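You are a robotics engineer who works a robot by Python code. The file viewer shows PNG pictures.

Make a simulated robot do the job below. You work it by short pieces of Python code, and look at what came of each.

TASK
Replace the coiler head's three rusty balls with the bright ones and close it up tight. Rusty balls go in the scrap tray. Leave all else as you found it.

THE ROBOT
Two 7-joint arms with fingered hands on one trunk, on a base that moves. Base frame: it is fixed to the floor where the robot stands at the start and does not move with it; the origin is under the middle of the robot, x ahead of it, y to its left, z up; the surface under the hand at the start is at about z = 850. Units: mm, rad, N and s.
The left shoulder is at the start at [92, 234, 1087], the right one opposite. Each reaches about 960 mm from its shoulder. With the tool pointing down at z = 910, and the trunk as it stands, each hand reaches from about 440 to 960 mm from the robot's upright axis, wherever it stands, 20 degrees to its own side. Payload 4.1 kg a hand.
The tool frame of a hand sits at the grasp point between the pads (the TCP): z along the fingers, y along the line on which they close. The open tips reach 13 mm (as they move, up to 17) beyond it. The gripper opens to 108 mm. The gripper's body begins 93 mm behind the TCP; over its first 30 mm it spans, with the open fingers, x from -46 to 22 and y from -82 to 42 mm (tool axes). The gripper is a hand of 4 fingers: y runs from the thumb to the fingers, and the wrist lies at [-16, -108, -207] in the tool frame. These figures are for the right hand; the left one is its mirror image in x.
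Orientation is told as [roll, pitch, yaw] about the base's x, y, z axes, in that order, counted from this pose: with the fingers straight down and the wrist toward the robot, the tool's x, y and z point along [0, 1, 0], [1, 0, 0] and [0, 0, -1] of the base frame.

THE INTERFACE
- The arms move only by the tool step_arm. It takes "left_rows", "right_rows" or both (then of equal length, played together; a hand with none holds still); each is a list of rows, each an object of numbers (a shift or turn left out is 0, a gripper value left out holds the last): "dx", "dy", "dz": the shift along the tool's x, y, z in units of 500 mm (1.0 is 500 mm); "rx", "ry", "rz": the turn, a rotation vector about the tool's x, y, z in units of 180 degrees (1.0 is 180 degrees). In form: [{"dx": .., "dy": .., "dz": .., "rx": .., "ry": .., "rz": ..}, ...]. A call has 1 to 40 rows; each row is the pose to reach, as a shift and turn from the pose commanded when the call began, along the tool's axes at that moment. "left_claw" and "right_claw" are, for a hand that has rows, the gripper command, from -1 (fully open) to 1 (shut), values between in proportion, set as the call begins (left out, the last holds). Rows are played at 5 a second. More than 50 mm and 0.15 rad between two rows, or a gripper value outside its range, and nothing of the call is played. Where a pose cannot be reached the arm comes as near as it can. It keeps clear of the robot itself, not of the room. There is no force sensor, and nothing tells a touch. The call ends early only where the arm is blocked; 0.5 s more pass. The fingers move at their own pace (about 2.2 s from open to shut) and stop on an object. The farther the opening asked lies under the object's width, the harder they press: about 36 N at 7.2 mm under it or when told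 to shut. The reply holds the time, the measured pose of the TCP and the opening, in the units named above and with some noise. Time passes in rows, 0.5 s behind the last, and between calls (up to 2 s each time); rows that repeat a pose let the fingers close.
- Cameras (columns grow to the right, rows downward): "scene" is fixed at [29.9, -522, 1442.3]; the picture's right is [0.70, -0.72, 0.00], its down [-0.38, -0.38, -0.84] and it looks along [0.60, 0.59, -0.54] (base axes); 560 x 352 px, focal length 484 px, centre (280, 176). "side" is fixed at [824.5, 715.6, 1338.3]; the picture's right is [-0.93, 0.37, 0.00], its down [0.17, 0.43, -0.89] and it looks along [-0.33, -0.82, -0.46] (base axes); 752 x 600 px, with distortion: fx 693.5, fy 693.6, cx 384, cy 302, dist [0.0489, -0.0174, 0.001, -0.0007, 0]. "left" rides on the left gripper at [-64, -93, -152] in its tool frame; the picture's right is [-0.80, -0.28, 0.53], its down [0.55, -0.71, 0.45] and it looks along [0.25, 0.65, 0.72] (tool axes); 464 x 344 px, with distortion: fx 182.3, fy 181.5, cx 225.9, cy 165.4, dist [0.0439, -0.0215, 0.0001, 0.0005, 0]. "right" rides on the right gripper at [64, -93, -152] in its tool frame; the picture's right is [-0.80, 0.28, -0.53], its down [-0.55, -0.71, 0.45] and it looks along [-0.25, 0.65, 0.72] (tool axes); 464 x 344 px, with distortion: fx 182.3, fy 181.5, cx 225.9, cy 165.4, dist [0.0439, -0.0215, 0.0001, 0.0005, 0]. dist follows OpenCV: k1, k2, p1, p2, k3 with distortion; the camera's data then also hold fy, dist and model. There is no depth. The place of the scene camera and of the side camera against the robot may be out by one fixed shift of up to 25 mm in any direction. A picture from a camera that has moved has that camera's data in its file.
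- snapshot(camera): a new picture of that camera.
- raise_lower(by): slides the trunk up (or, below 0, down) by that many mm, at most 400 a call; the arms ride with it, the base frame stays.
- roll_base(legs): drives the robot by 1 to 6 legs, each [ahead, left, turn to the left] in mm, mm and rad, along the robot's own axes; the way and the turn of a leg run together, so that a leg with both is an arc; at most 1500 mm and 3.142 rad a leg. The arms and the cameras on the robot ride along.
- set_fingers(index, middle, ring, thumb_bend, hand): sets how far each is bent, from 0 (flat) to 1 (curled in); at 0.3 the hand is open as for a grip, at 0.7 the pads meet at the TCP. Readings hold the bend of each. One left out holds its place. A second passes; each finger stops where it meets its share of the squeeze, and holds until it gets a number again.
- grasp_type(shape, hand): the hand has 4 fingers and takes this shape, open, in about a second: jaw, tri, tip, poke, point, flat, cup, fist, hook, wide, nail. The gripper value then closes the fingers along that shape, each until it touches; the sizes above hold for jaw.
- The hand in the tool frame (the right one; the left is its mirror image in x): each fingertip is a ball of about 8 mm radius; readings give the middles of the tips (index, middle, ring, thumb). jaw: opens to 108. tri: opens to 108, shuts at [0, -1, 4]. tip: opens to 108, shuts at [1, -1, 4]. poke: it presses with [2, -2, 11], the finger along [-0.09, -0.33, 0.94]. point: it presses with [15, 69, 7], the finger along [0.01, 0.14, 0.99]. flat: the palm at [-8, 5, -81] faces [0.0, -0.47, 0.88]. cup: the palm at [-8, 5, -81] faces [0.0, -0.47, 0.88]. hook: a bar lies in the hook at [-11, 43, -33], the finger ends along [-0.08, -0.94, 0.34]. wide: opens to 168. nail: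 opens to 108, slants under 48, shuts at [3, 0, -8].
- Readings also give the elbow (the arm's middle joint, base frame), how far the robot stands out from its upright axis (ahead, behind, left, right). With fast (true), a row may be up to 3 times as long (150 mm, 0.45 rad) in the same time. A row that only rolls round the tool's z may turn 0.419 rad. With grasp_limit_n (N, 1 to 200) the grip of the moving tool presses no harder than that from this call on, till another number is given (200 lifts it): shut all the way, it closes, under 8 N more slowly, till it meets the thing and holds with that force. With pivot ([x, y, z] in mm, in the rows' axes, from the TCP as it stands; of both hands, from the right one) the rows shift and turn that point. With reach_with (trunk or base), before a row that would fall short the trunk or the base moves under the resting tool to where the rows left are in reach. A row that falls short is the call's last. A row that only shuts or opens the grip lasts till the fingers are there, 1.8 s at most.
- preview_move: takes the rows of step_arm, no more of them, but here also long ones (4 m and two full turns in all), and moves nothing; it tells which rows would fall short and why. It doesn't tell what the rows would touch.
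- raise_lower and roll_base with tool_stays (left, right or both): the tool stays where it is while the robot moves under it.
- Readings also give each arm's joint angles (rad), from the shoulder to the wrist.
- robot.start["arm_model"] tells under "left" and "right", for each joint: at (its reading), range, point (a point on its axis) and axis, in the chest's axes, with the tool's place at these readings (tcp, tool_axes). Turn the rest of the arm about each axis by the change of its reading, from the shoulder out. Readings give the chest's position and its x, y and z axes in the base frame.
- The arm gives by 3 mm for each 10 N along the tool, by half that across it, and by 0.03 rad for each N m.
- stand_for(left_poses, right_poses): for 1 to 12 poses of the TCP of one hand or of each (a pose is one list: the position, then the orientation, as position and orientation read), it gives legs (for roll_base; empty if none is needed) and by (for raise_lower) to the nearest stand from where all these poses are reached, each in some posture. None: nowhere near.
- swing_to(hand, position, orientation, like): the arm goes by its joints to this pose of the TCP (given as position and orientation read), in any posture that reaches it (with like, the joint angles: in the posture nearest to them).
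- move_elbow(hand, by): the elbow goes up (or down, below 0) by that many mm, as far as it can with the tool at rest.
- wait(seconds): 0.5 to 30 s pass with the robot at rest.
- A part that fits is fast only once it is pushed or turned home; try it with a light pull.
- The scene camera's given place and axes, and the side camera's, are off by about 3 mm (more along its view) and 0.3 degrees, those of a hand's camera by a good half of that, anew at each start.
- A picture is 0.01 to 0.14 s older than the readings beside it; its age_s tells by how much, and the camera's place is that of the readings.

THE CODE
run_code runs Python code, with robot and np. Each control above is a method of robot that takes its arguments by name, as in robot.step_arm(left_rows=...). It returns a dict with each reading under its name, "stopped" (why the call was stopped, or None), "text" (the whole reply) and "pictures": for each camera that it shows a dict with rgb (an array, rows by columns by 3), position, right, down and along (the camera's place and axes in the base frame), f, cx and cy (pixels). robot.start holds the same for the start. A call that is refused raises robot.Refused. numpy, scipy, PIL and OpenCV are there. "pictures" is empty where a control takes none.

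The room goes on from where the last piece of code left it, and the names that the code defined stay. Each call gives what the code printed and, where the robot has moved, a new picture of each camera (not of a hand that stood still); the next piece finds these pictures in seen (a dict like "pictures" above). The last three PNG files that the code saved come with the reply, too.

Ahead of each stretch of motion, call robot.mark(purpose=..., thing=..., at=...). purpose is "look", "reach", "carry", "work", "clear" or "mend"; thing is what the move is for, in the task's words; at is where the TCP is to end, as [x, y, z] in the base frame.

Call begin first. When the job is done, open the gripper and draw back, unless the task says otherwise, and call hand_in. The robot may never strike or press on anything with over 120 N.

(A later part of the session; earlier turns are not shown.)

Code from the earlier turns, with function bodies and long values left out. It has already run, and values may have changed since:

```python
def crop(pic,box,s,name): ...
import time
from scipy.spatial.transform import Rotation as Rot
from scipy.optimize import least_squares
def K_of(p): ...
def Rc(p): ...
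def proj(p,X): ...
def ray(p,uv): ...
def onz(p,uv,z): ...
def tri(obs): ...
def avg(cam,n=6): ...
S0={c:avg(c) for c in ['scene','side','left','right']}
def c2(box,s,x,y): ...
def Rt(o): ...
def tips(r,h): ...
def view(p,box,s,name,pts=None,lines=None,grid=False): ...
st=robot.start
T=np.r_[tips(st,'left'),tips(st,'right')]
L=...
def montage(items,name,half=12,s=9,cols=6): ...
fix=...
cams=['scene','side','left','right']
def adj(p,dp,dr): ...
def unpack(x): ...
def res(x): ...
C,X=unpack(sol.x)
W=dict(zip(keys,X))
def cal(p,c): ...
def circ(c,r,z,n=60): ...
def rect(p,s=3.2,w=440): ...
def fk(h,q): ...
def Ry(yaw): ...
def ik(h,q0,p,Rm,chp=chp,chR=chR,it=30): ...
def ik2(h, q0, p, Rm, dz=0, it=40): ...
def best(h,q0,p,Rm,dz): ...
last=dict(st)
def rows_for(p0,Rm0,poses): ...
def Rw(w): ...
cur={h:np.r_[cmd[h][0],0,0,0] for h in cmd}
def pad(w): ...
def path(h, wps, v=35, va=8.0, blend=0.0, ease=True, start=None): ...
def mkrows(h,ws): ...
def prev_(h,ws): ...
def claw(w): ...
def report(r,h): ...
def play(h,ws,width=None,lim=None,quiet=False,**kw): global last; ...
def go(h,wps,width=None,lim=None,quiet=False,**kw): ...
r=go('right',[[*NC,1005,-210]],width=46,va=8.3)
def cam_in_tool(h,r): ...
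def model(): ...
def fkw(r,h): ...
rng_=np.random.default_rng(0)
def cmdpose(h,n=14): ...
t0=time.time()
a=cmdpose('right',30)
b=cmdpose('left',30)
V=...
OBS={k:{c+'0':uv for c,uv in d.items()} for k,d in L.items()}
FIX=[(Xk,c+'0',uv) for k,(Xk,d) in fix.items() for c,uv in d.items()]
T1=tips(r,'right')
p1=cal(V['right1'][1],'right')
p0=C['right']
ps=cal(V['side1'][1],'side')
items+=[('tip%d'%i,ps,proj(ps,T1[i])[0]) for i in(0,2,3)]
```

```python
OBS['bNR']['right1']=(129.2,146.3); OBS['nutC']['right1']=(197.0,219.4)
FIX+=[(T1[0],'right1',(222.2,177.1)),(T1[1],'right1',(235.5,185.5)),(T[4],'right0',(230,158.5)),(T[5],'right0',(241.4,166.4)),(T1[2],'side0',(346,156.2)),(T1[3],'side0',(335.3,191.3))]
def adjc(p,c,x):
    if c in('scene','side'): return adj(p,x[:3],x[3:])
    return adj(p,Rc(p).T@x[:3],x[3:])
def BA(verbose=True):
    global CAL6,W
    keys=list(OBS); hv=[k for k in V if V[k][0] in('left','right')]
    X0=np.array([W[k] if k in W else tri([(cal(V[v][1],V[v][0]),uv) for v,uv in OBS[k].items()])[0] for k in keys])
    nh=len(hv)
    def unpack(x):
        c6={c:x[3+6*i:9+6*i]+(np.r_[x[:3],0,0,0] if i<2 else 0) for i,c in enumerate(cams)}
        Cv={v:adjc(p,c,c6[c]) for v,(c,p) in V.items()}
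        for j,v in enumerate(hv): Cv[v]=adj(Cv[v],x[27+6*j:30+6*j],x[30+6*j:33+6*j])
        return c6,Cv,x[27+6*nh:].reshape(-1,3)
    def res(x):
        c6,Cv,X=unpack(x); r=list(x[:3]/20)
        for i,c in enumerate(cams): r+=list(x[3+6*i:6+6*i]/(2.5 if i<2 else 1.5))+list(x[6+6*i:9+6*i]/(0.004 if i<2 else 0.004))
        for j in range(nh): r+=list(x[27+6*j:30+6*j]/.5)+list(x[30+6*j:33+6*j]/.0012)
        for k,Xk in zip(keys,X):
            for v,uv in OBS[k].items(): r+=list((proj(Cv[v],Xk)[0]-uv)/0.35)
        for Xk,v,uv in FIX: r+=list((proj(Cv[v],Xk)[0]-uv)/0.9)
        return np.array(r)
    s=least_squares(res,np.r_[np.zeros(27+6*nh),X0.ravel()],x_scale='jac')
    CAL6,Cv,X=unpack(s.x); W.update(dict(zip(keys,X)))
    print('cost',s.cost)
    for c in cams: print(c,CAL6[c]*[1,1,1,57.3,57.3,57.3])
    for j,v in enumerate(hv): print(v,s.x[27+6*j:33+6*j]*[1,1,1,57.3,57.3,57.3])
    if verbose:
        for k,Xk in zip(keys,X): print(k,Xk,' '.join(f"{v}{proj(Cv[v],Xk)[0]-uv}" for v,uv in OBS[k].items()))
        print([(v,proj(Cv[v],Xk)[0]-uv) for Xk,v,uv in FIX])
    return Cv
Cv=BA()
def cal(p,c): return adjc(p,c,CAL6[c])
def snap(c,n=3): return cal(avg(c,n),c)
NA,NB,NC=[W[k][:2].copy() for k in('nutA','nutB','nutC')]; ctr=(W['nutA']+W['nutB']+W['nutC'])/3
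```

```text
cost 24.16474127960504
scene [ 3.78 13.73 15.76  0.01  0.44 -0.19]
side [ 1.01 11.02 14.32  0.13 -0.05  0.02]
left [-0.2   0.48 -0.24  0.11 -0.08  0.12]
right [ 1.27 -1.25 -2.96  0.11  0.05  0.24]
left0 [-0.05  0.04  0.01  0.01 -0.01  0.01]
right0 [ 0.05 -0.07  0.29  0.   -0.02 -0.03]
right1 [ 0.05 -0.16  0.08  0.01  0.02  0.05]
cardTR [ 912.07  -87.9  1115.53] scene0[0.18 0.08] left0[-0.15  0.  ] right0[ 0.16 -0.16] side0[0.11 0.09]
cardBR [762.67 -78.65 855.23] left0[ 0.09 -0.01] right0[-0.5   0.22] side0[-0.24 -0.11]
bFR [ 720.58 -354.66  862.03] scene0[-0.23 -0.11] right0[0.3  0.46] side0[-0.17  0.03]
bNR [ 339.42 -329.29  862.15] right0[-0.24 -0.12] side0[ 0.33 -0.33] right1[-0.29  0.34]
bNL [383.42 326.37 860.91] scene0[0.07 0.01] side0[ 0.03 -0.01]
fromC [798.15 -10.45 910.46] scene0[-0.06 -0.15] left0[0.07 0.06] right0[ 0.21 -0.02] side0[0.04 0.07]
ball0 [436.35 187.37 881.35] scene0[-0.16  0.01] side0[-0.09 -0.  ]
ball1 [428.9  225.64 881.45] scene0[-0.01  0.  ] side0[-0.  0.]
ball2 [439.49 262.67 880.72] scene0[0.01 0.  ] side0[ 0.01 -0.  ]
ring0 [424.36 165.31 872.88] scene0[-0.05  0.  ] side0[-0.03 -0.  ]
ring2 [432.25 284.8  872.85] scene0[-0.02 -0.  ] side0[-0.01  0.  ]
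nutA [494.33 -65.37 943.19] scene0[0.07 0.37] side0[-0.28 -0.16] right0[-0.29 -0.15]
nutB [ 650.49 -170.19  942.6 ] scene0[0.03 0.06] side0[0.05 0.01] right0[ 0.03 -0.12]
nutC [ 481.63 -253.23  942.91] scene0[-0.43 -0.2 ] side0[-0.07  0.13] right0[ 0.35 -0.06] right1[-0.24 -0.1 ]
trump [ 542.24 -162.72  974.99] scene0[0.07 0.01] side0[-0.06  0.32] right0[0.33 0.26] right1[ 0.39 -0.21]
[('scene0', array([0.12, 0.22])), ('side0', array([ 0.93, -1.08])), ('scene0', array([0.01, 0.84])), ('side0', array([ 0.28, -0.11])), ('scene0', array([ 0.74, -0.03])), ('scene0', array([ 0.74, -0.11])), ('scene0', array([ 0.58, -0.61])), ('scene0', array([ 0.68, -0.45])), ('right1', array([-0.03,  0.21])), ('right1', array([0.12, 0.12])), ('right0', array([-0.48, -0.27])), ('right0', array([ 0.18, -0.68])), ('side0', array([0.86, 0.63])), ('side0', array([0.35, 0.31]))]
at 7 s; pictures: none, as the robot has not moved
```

```python
GN=np.array([-0.5,1.0])  # nut axis in the tool frame when held
def at(c,z,yaw,off=GN):
    d=Ry(np.radians(yaw))@np.r_[off,0]; return np.r_[np.array(c[:2])-d[:2],z,yaw,0,0]
r=go('right',[at(NC,942.3,-210)],v=20)
pr=snap('right'); ps=snap('side')
def nutmodel(c,dz=0): return [circ(c,14,942.9+dz,36),circ(c,14,931.5+dz,18),circ(c,25,926.5,36)]
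view(pr,(160,140,300,280),8,'a.png',pts=tips(r,'right'),lines=nutmodel(NC))
view(ps,(310,180,400,260),12,'b.png',pts=tips(r,'right'),lines=nutmodel(NC))
print(r['right_fingertips'],r['right_joint angles'])
```

```text
t=8.6 right cmd [ 482.24 -254.16  942.3  -210.      0.      0.  ] err [-0.34 -0.14 -0.5 ] rot [ 0.05 -0.03  0.11] w=46.6 stop=None
[[9.2, 30.6, 5.1], [-10.0, 30.9, 4.4], [-27.6, -7.5, -60.1], [-2.8, -31.2, 2.9]] [1.946, 1.239, -2.142, 1.7, -0.552, 1.459, 0.932]
at 9 s; pictures: scene, right, side, a.png, b.png
```

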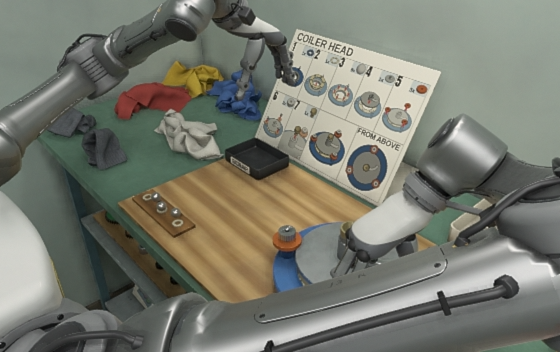

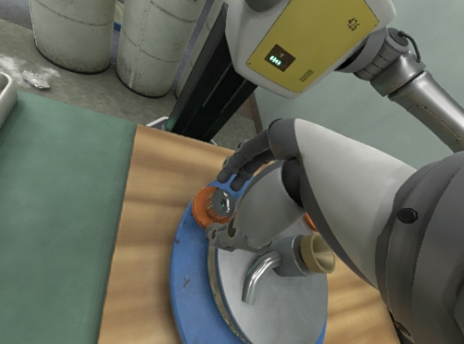

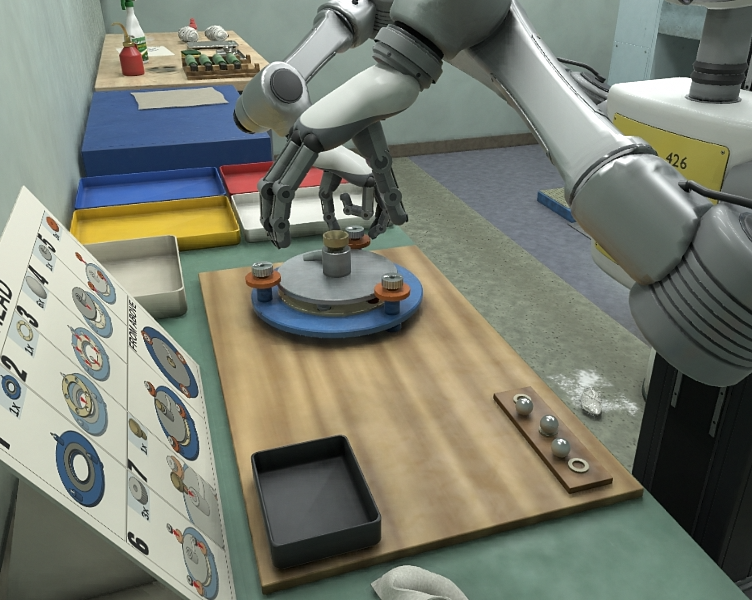

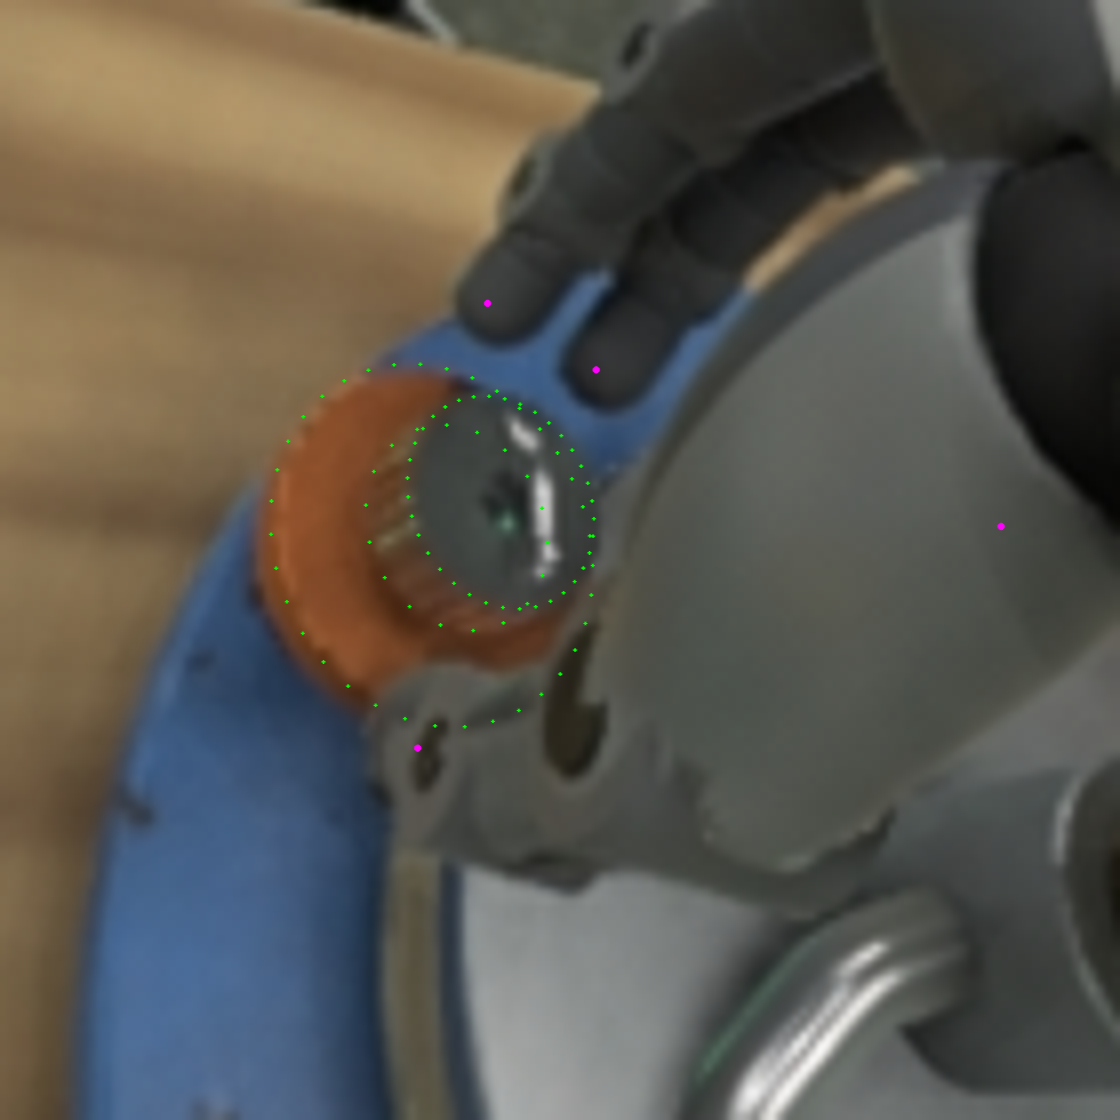

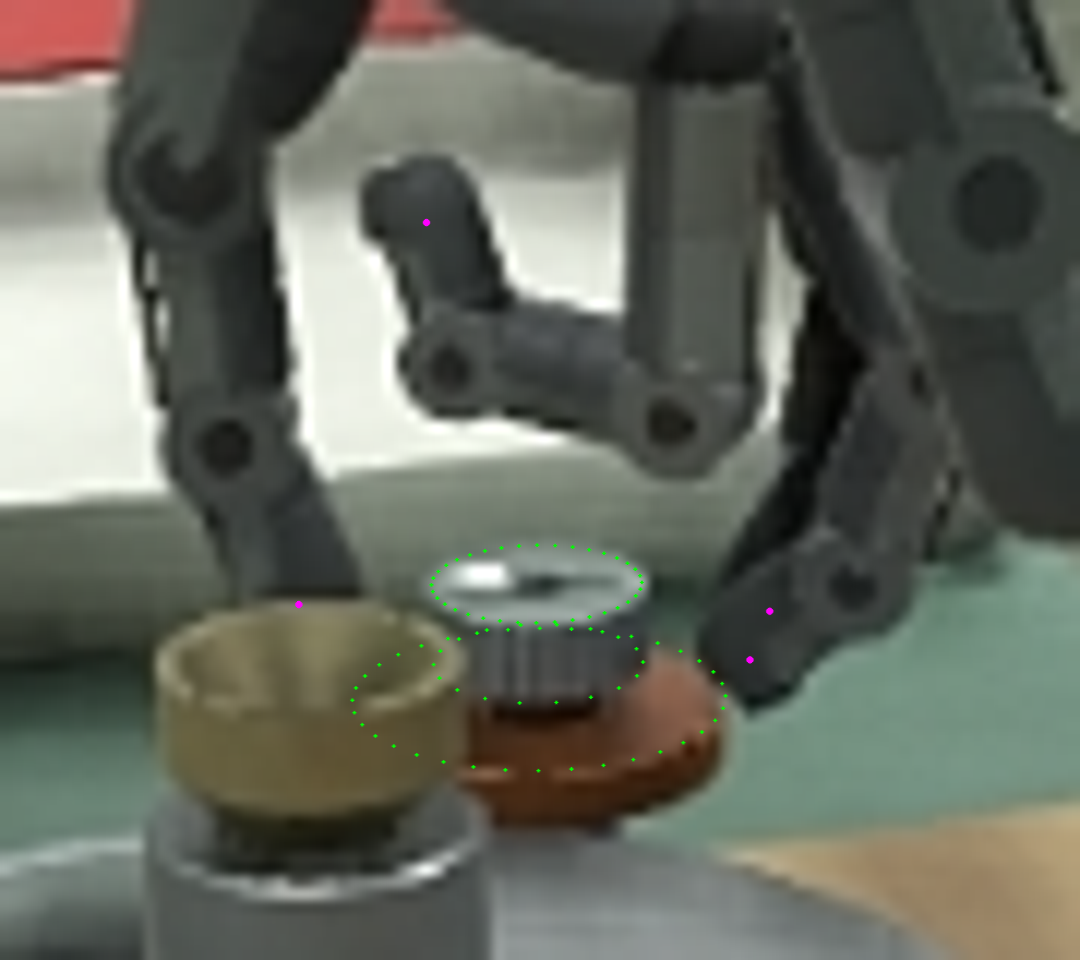

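```python
def grip(h,width,lim=None,n=1): return play(h,[cur[h].copy()]*n,width=width,lim=lim)
r=grip('right',0,lim=25)
print(r['right_fingertips'],r['right_bend'])
def circ3(P3):
    P3=np.array(P3)[:,:2]; A=2*(P3[1:]-P3[0]); b=(P3[1:]**2).sum(1)-(P3[0]**2).sum(); c=np.linalg.solve(A,b); return c,np.linalg.norm(P3[0]-c)
print(circ3(np.array(r['right_fingertips'])[[0,1,3]]), circ3(tips(r,'right')[[0,1,3]]))
pr=snap('right'); ps=snap('side')
view(pr,(160,140,300,280),8,'a.png',pts=tips(r,'right'),lines=nutmodel(NC))
view(ps,(310,180,400,260),12,'b.png',pts=tips(r,'right'),lines=nutmodel(NC))
```

```text
t=10.5 right cmd [ 482.24 -254.16  942.3  -210.      0.      0.  ] err [-0.74  0.36 -0.6 ] rot [0.11 0.07 0.  ] w=19.1 stop=None
[[10.0, 15.8, 4.5], [-9.5, 16.9, 4.4], [-26.1, -6.4, -64.2], [-1.7, -20.2, 1.7]] [0.63, 0.64, 0.98, 0.6]
(array([-0.71, -0.62]), np.float64(19.603788984844165)) (array([ 482.39, -253.49]), np.float64(19.606226343093425))
at 11 s; pictures: scene, right, side, a.png, b.png
```

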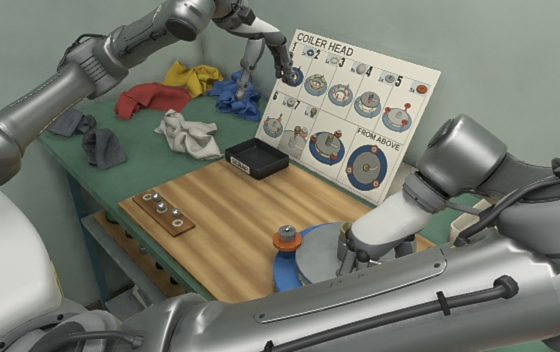

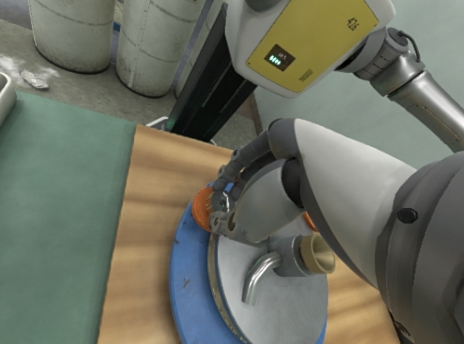

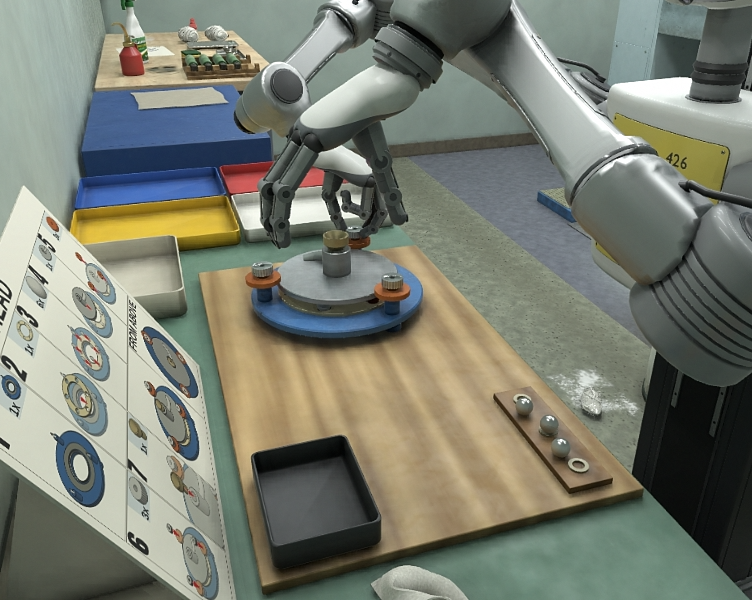

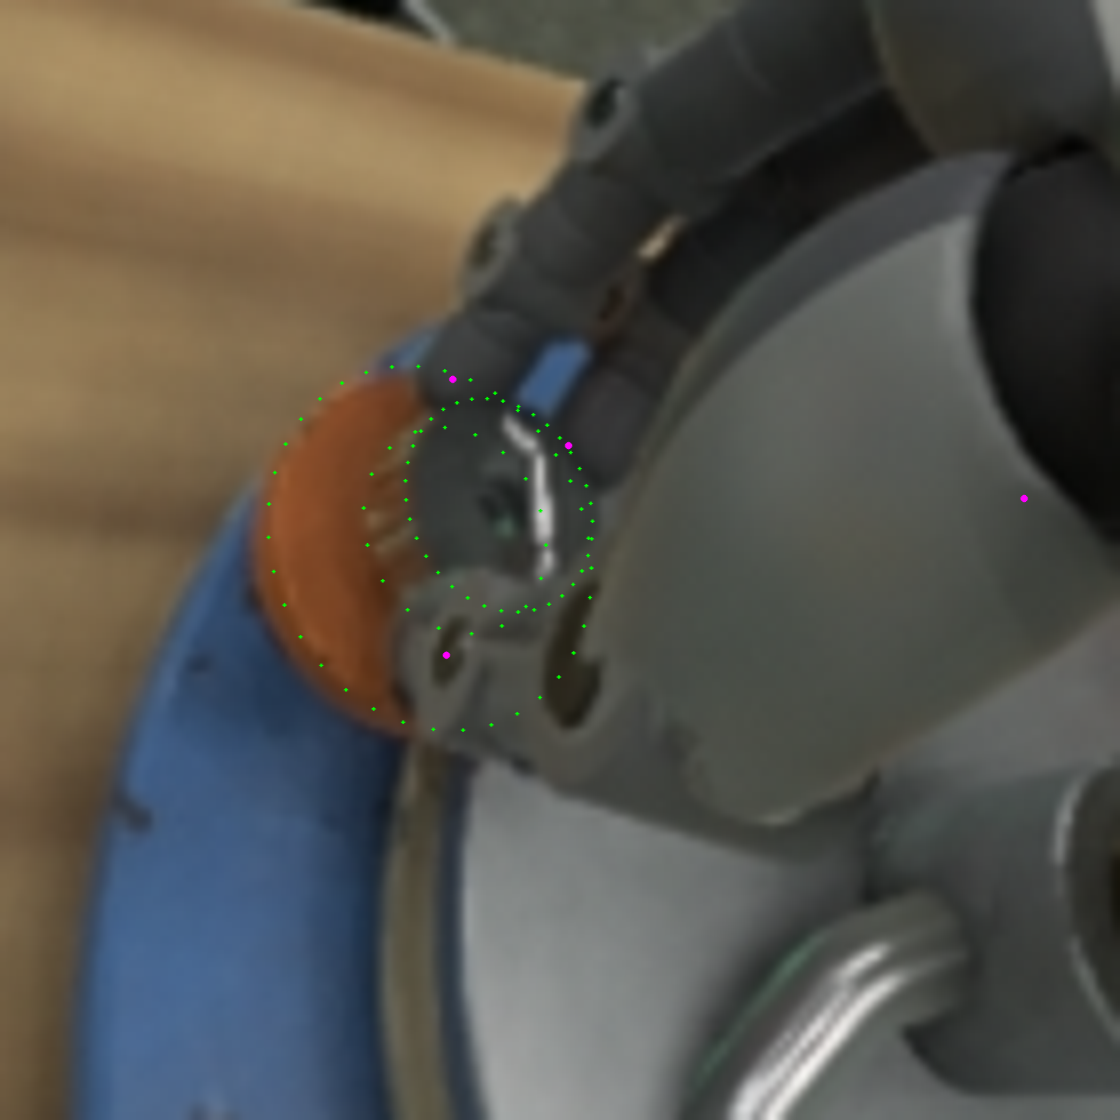

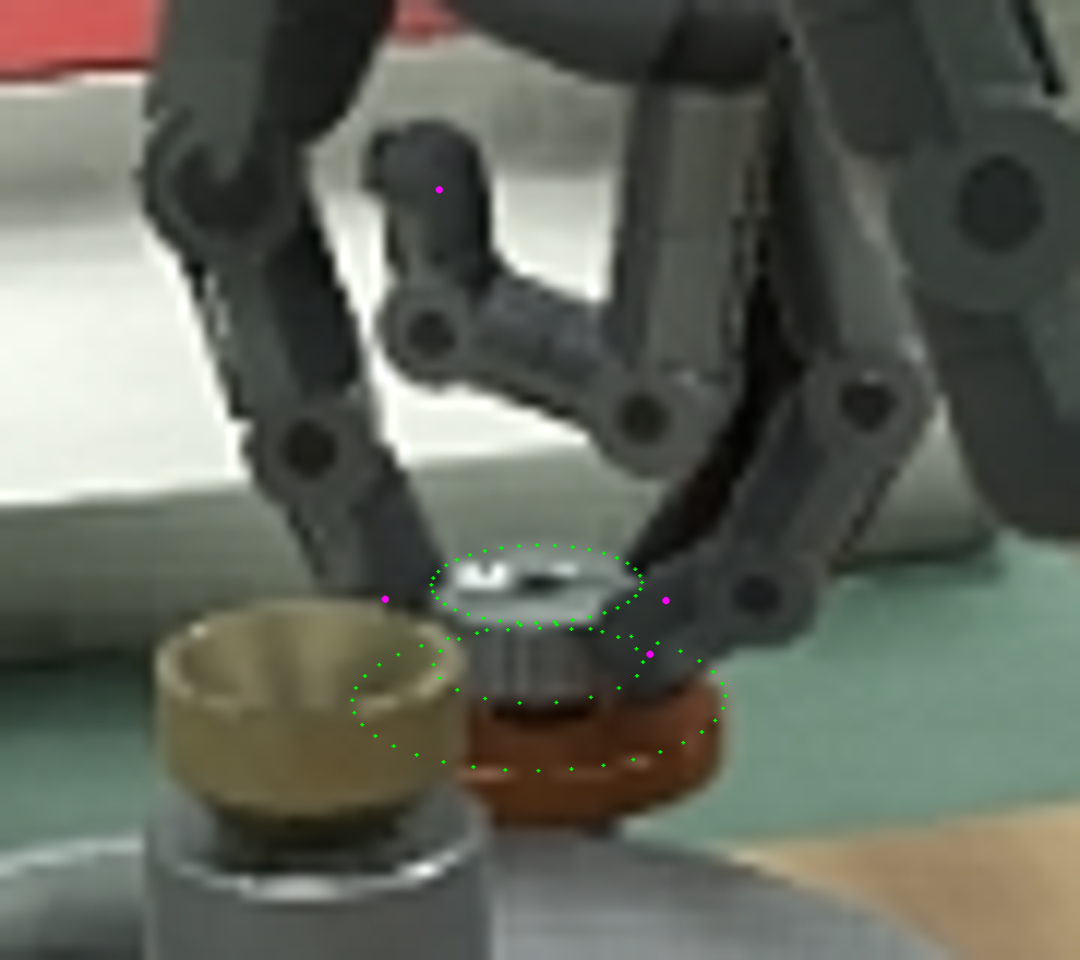

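```python
GN=np.array([-0.6,-0.1]); AX={'C':np.array([482.1,-253.6])}
def turn(h,c,y1,z1,va=8.3,width=None,lim=None,quiet=False,off=None):
    y0=cur[h][3]; z0=cur[h][2]; off=GN if off is None else off
    ws=path(h,[np.r_[cur[h][:2],z1,y1]],va=va)
    e0=cur[h][:2]-at(c,z0,y0,off)[:2]; out=[]
    for i,w in enumerate(ws):
        q=at(c,w[2],w[3],off); q[:2]+=e0*max(0,1-(i+1)/4); out.append(q)
    return play(h,out,width,lim,quiet)
robot.mark(purpose='work',thing='unscrew thumb nut (front right)',at=[482.,-254.,943.])
r=turn('right',AX['C'],-130,942.5)
def tipinfo(r,h='right'):
    print('   tips',np.array(r[h+'_fingertips'])[[0,1,3]].tolist(),'axis tool',circ3(np.array(r[h+'_fingertips'])[[0,1,3]])[0],'world',circ3(tips(r,h)[[0,1,3]]))
tipinfo(r); print(r['right_joint angles'])
ps=snap('side'); pr=snap('right')
view(pr,(120,100,320,300),5,'a.png',pts=tips(r,'right'),lines=nutmodel(NC))
view(ps,(235,190,435,350),6,'b.png',pts=tips(r,'right'),lines=nutmodel(NC)+nutmodel(NA)+nutmodel(NB))
```

```text
t=13.4 right cmd [ 482.5  -254.06  942.5  -130.      0.      0.  ] err [-0.9  -0.14 -0.6 ] rot [-0.34  0.21 -0.23] w=17.8 stop=None
   tips [[9.9, 14.9, 5.6], [-9.1, 16.7, 3.2], [-1.5, -20.0, 3.3]] axis tool [-1.17 -0.8 ] world (array([ 481.22, -252.87]), np.float64(19.21036694051738))
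[2.007, 1.031, -2.014, 1.78, -1.082, 1.782, 0.017]
at 13 s; pictures: scene, right, side, a.png, b.png
```

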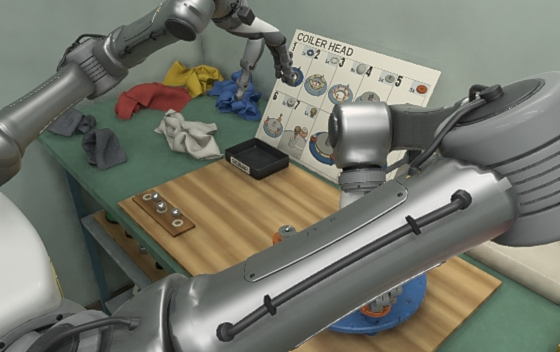

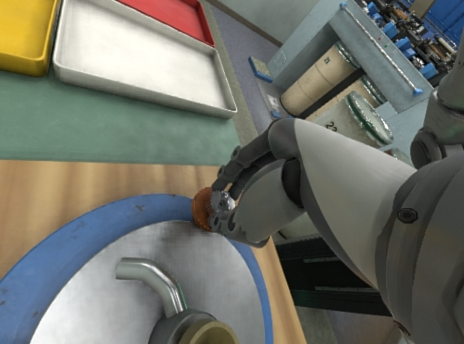

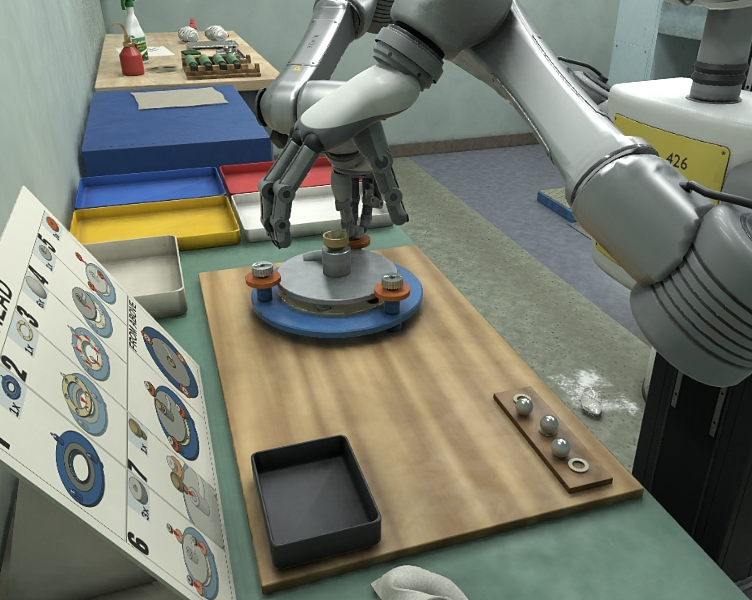

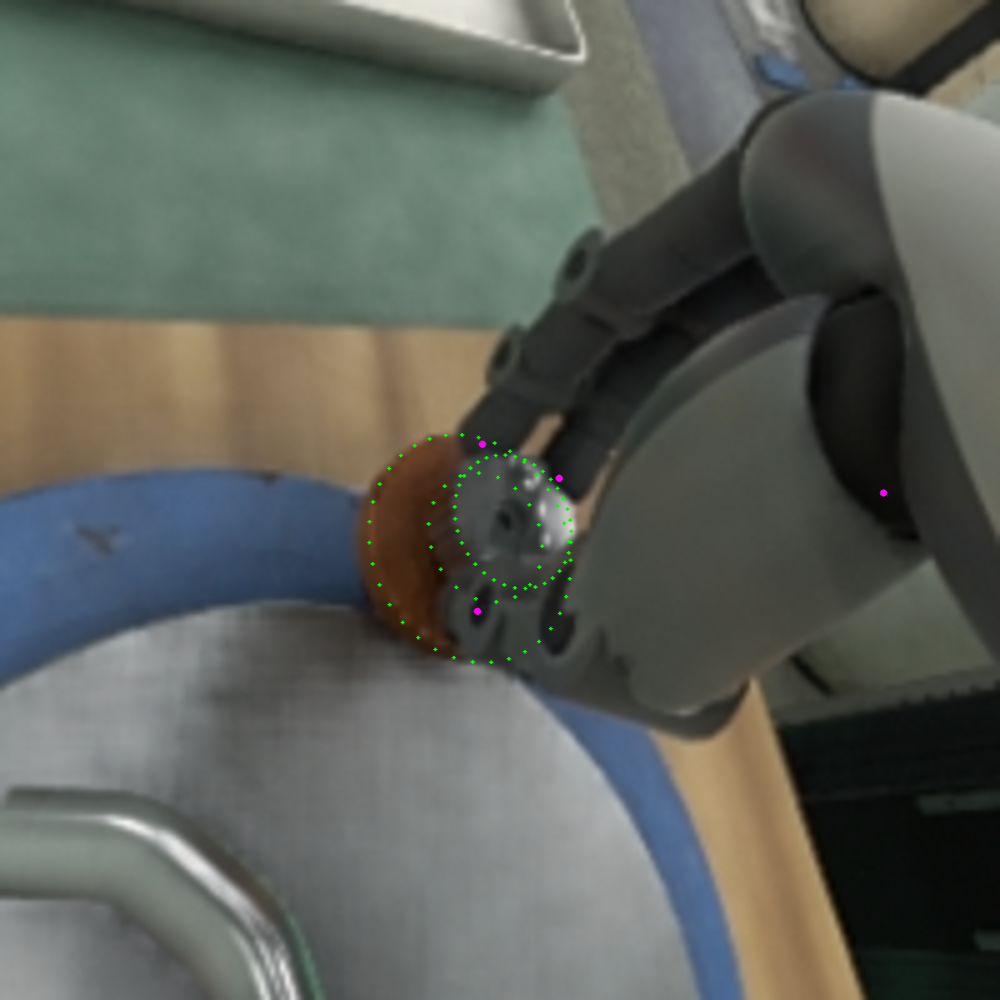

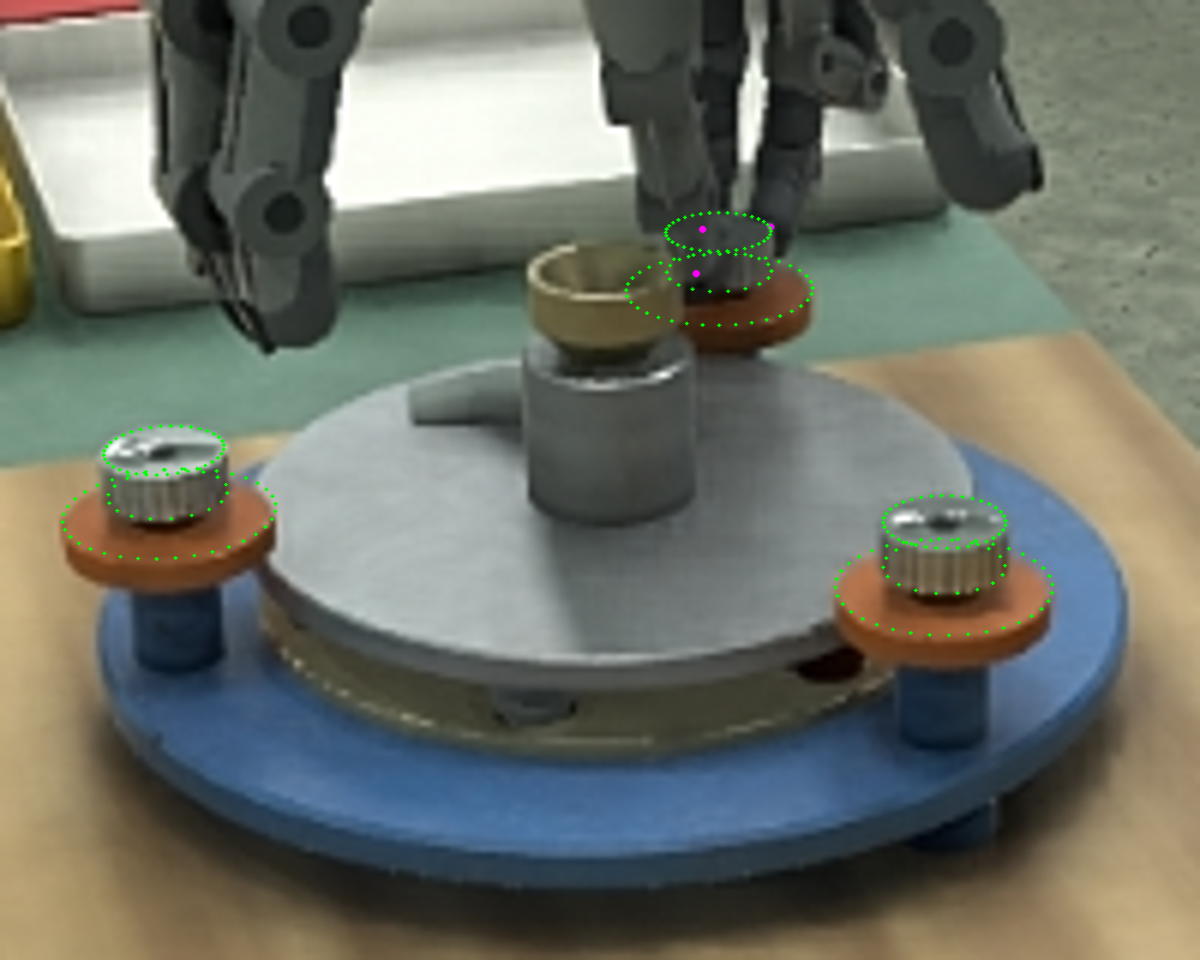

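```python
ws=path('right',[at(AX['C'],943.2,30)],va=8.3); print(prev_('right',ws))
r=turn('right',AX['C'],30,943.2)
tipinfo(r); print(r['right_joint angles'],r['right_elbow'])
ps=snap('side'); pr=snap('right'); pc=snap('scene')
view(pr,(160,140,300,280),7,'a.png',pts=tips(r,'right'),lines=nutmodel(NC))
view(ps,(310,190,400,260),12,'b.png',pts=tips(r,'right'),lines=nutmodel(NC))
view(pc,(335,255,415,335),12,'c.png',pts=tips(r,'right'),lines=nutmodel(NC))
```

```text
every row is in reach
t=18.1 right cmd [ 481.89 -253.03  943.2    30.      0.      0.  ] err [ 0.51 -0.97  0.  ] rot [ 0.02 -0.26 -0.03] w=17.4 stop=None
   tips [[10.4, 15.8, 5.5], [-9.1, 16.7, 3.2], [-1.5, -20.0, 3.3]] axis tool [-0.13 -0.58] world (array([ 481.97, -254.39]), np.float64(19.470960070764274))
[1.99, 1.663, -1.941, 2.206, -1.534, 0.717, -2.724] [192.3, -571.9, 1237.1]
at 18 s; pictures: scene, right, side, a.png, b.png, c.png
```

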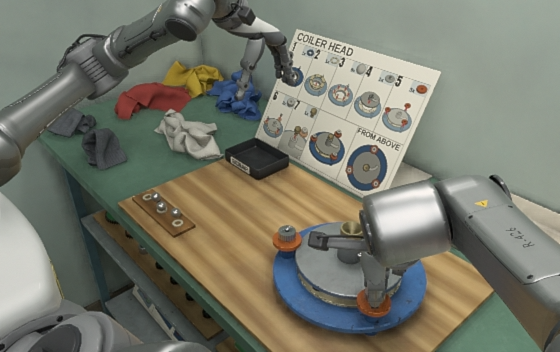

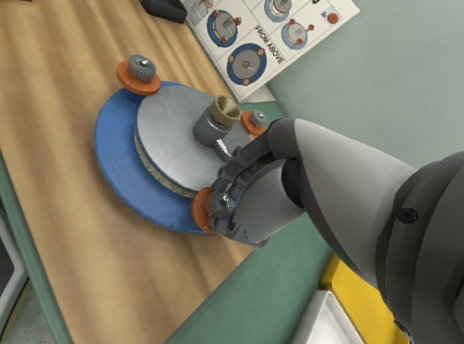

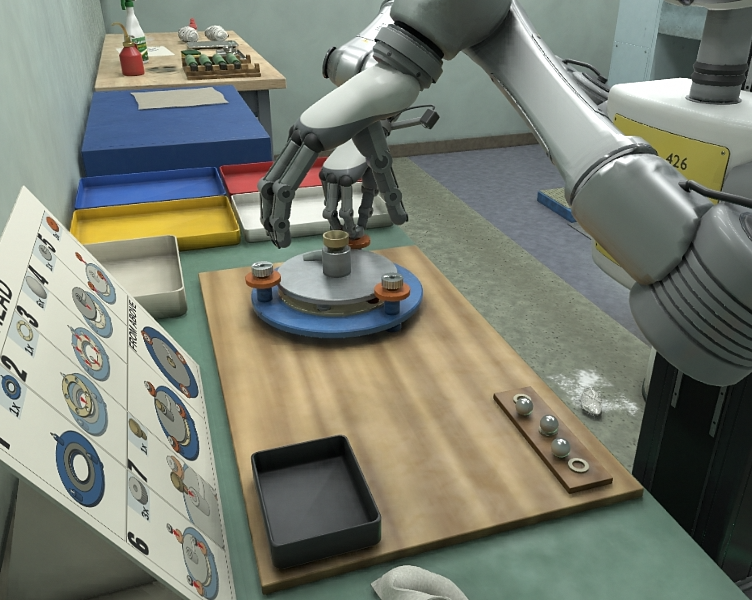

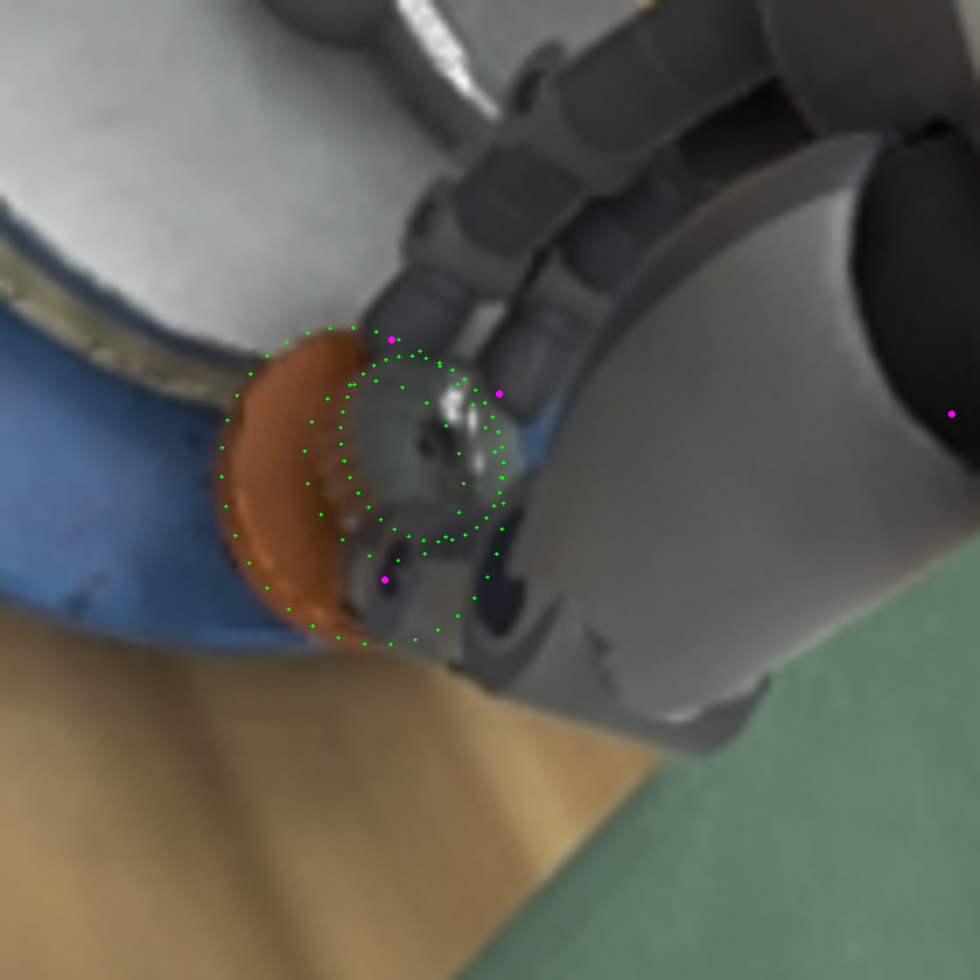

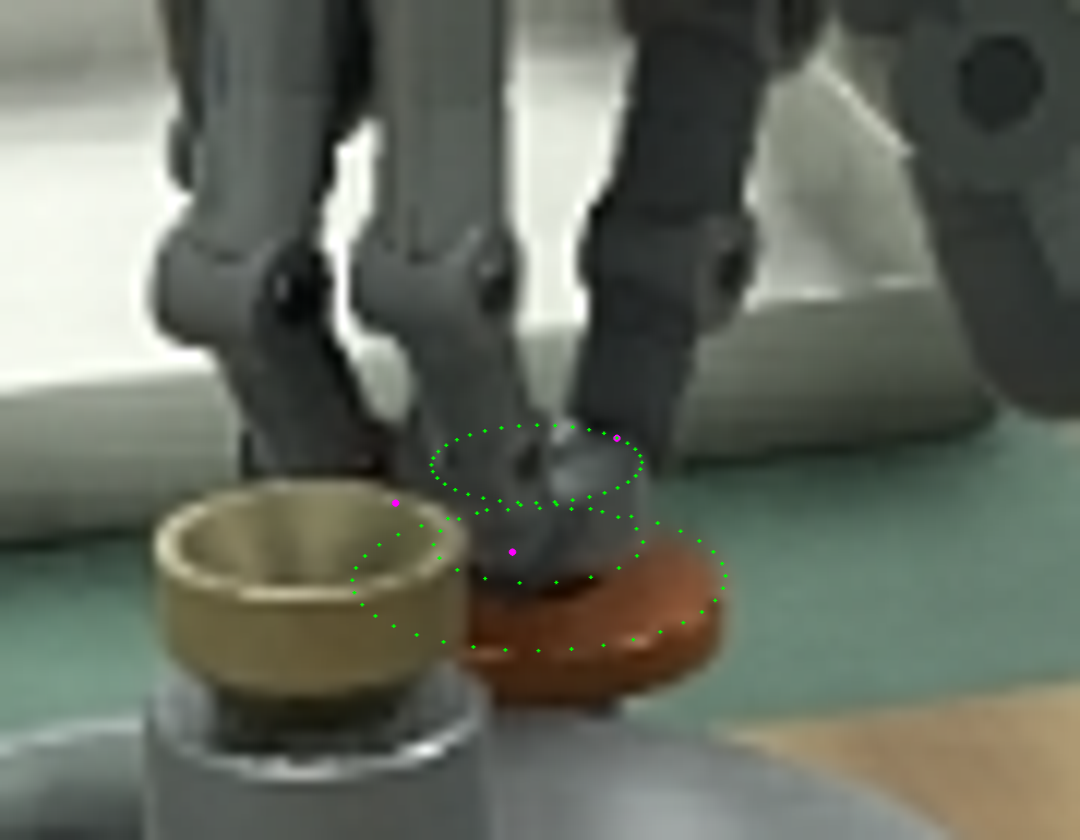

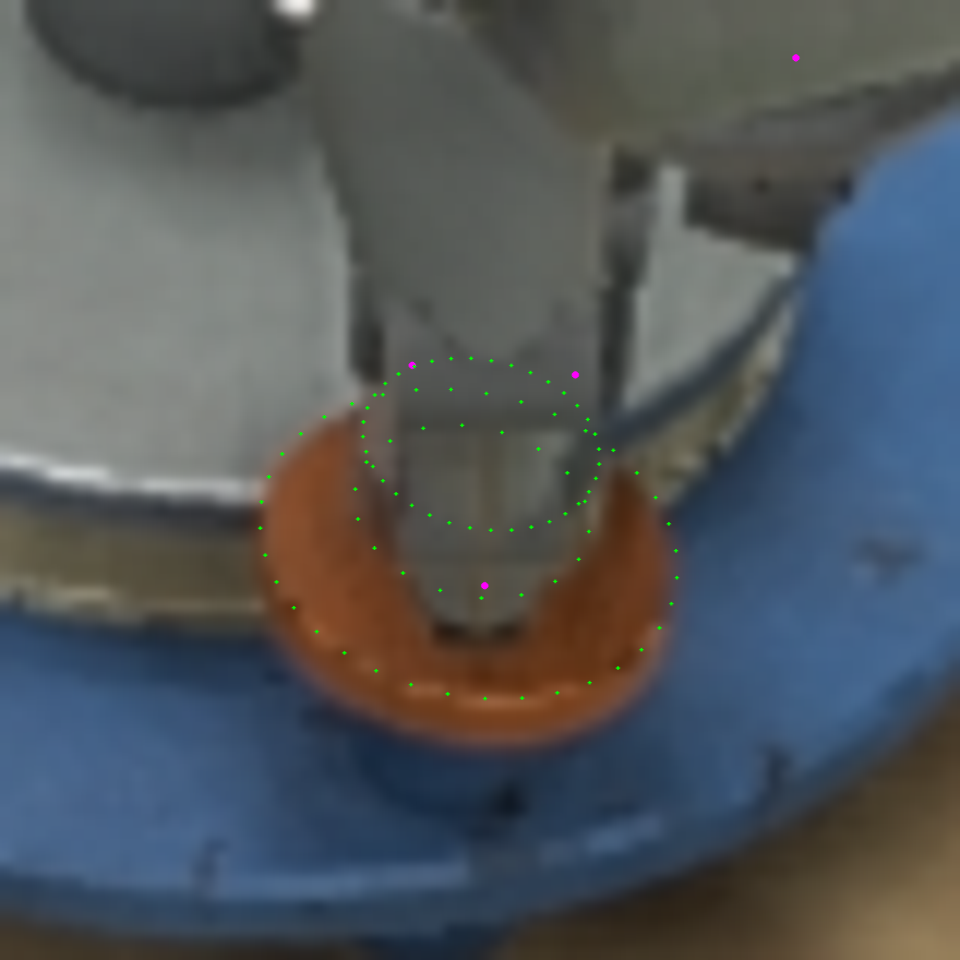

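```python
def spin(h,y1,width=None,lim=None,va=17,hold=1,z1=None):
    w=cur[h].copy(); w[3]=y1
    if z1 is not None: w[2]=z1
    return play(h,[cur[h].copy()]*hold+path(h,[w],va=va),width,lim)
sideC0=ps
r=spin('right',-210,width=44)
ps=snap('side',5); pr=snap('right')
view(pr,(160,140,300,280),7,'a.png',pts=tips(r,'right'),lines=nutmodel(NC))
view(ps,(310,190,400,260),12,'b.png',pts=tips(r,'right'),lines=nutmodel(NC))
view(cal(S0['side'],'side'),(310,190,400,260),12,'c.png',lines=nutmodel(NC))
```

```text
t=22.9 right cmd [ 481.89 -253.03  943.2  -210.      0.      0.  ] err [ 0.71 -0.37  0.6 ] rot [-0.07  0.11  0.06] w=45.1 stop=None
at 23 s; pictures: scene, right, side, a.png, b.png, c.png
```

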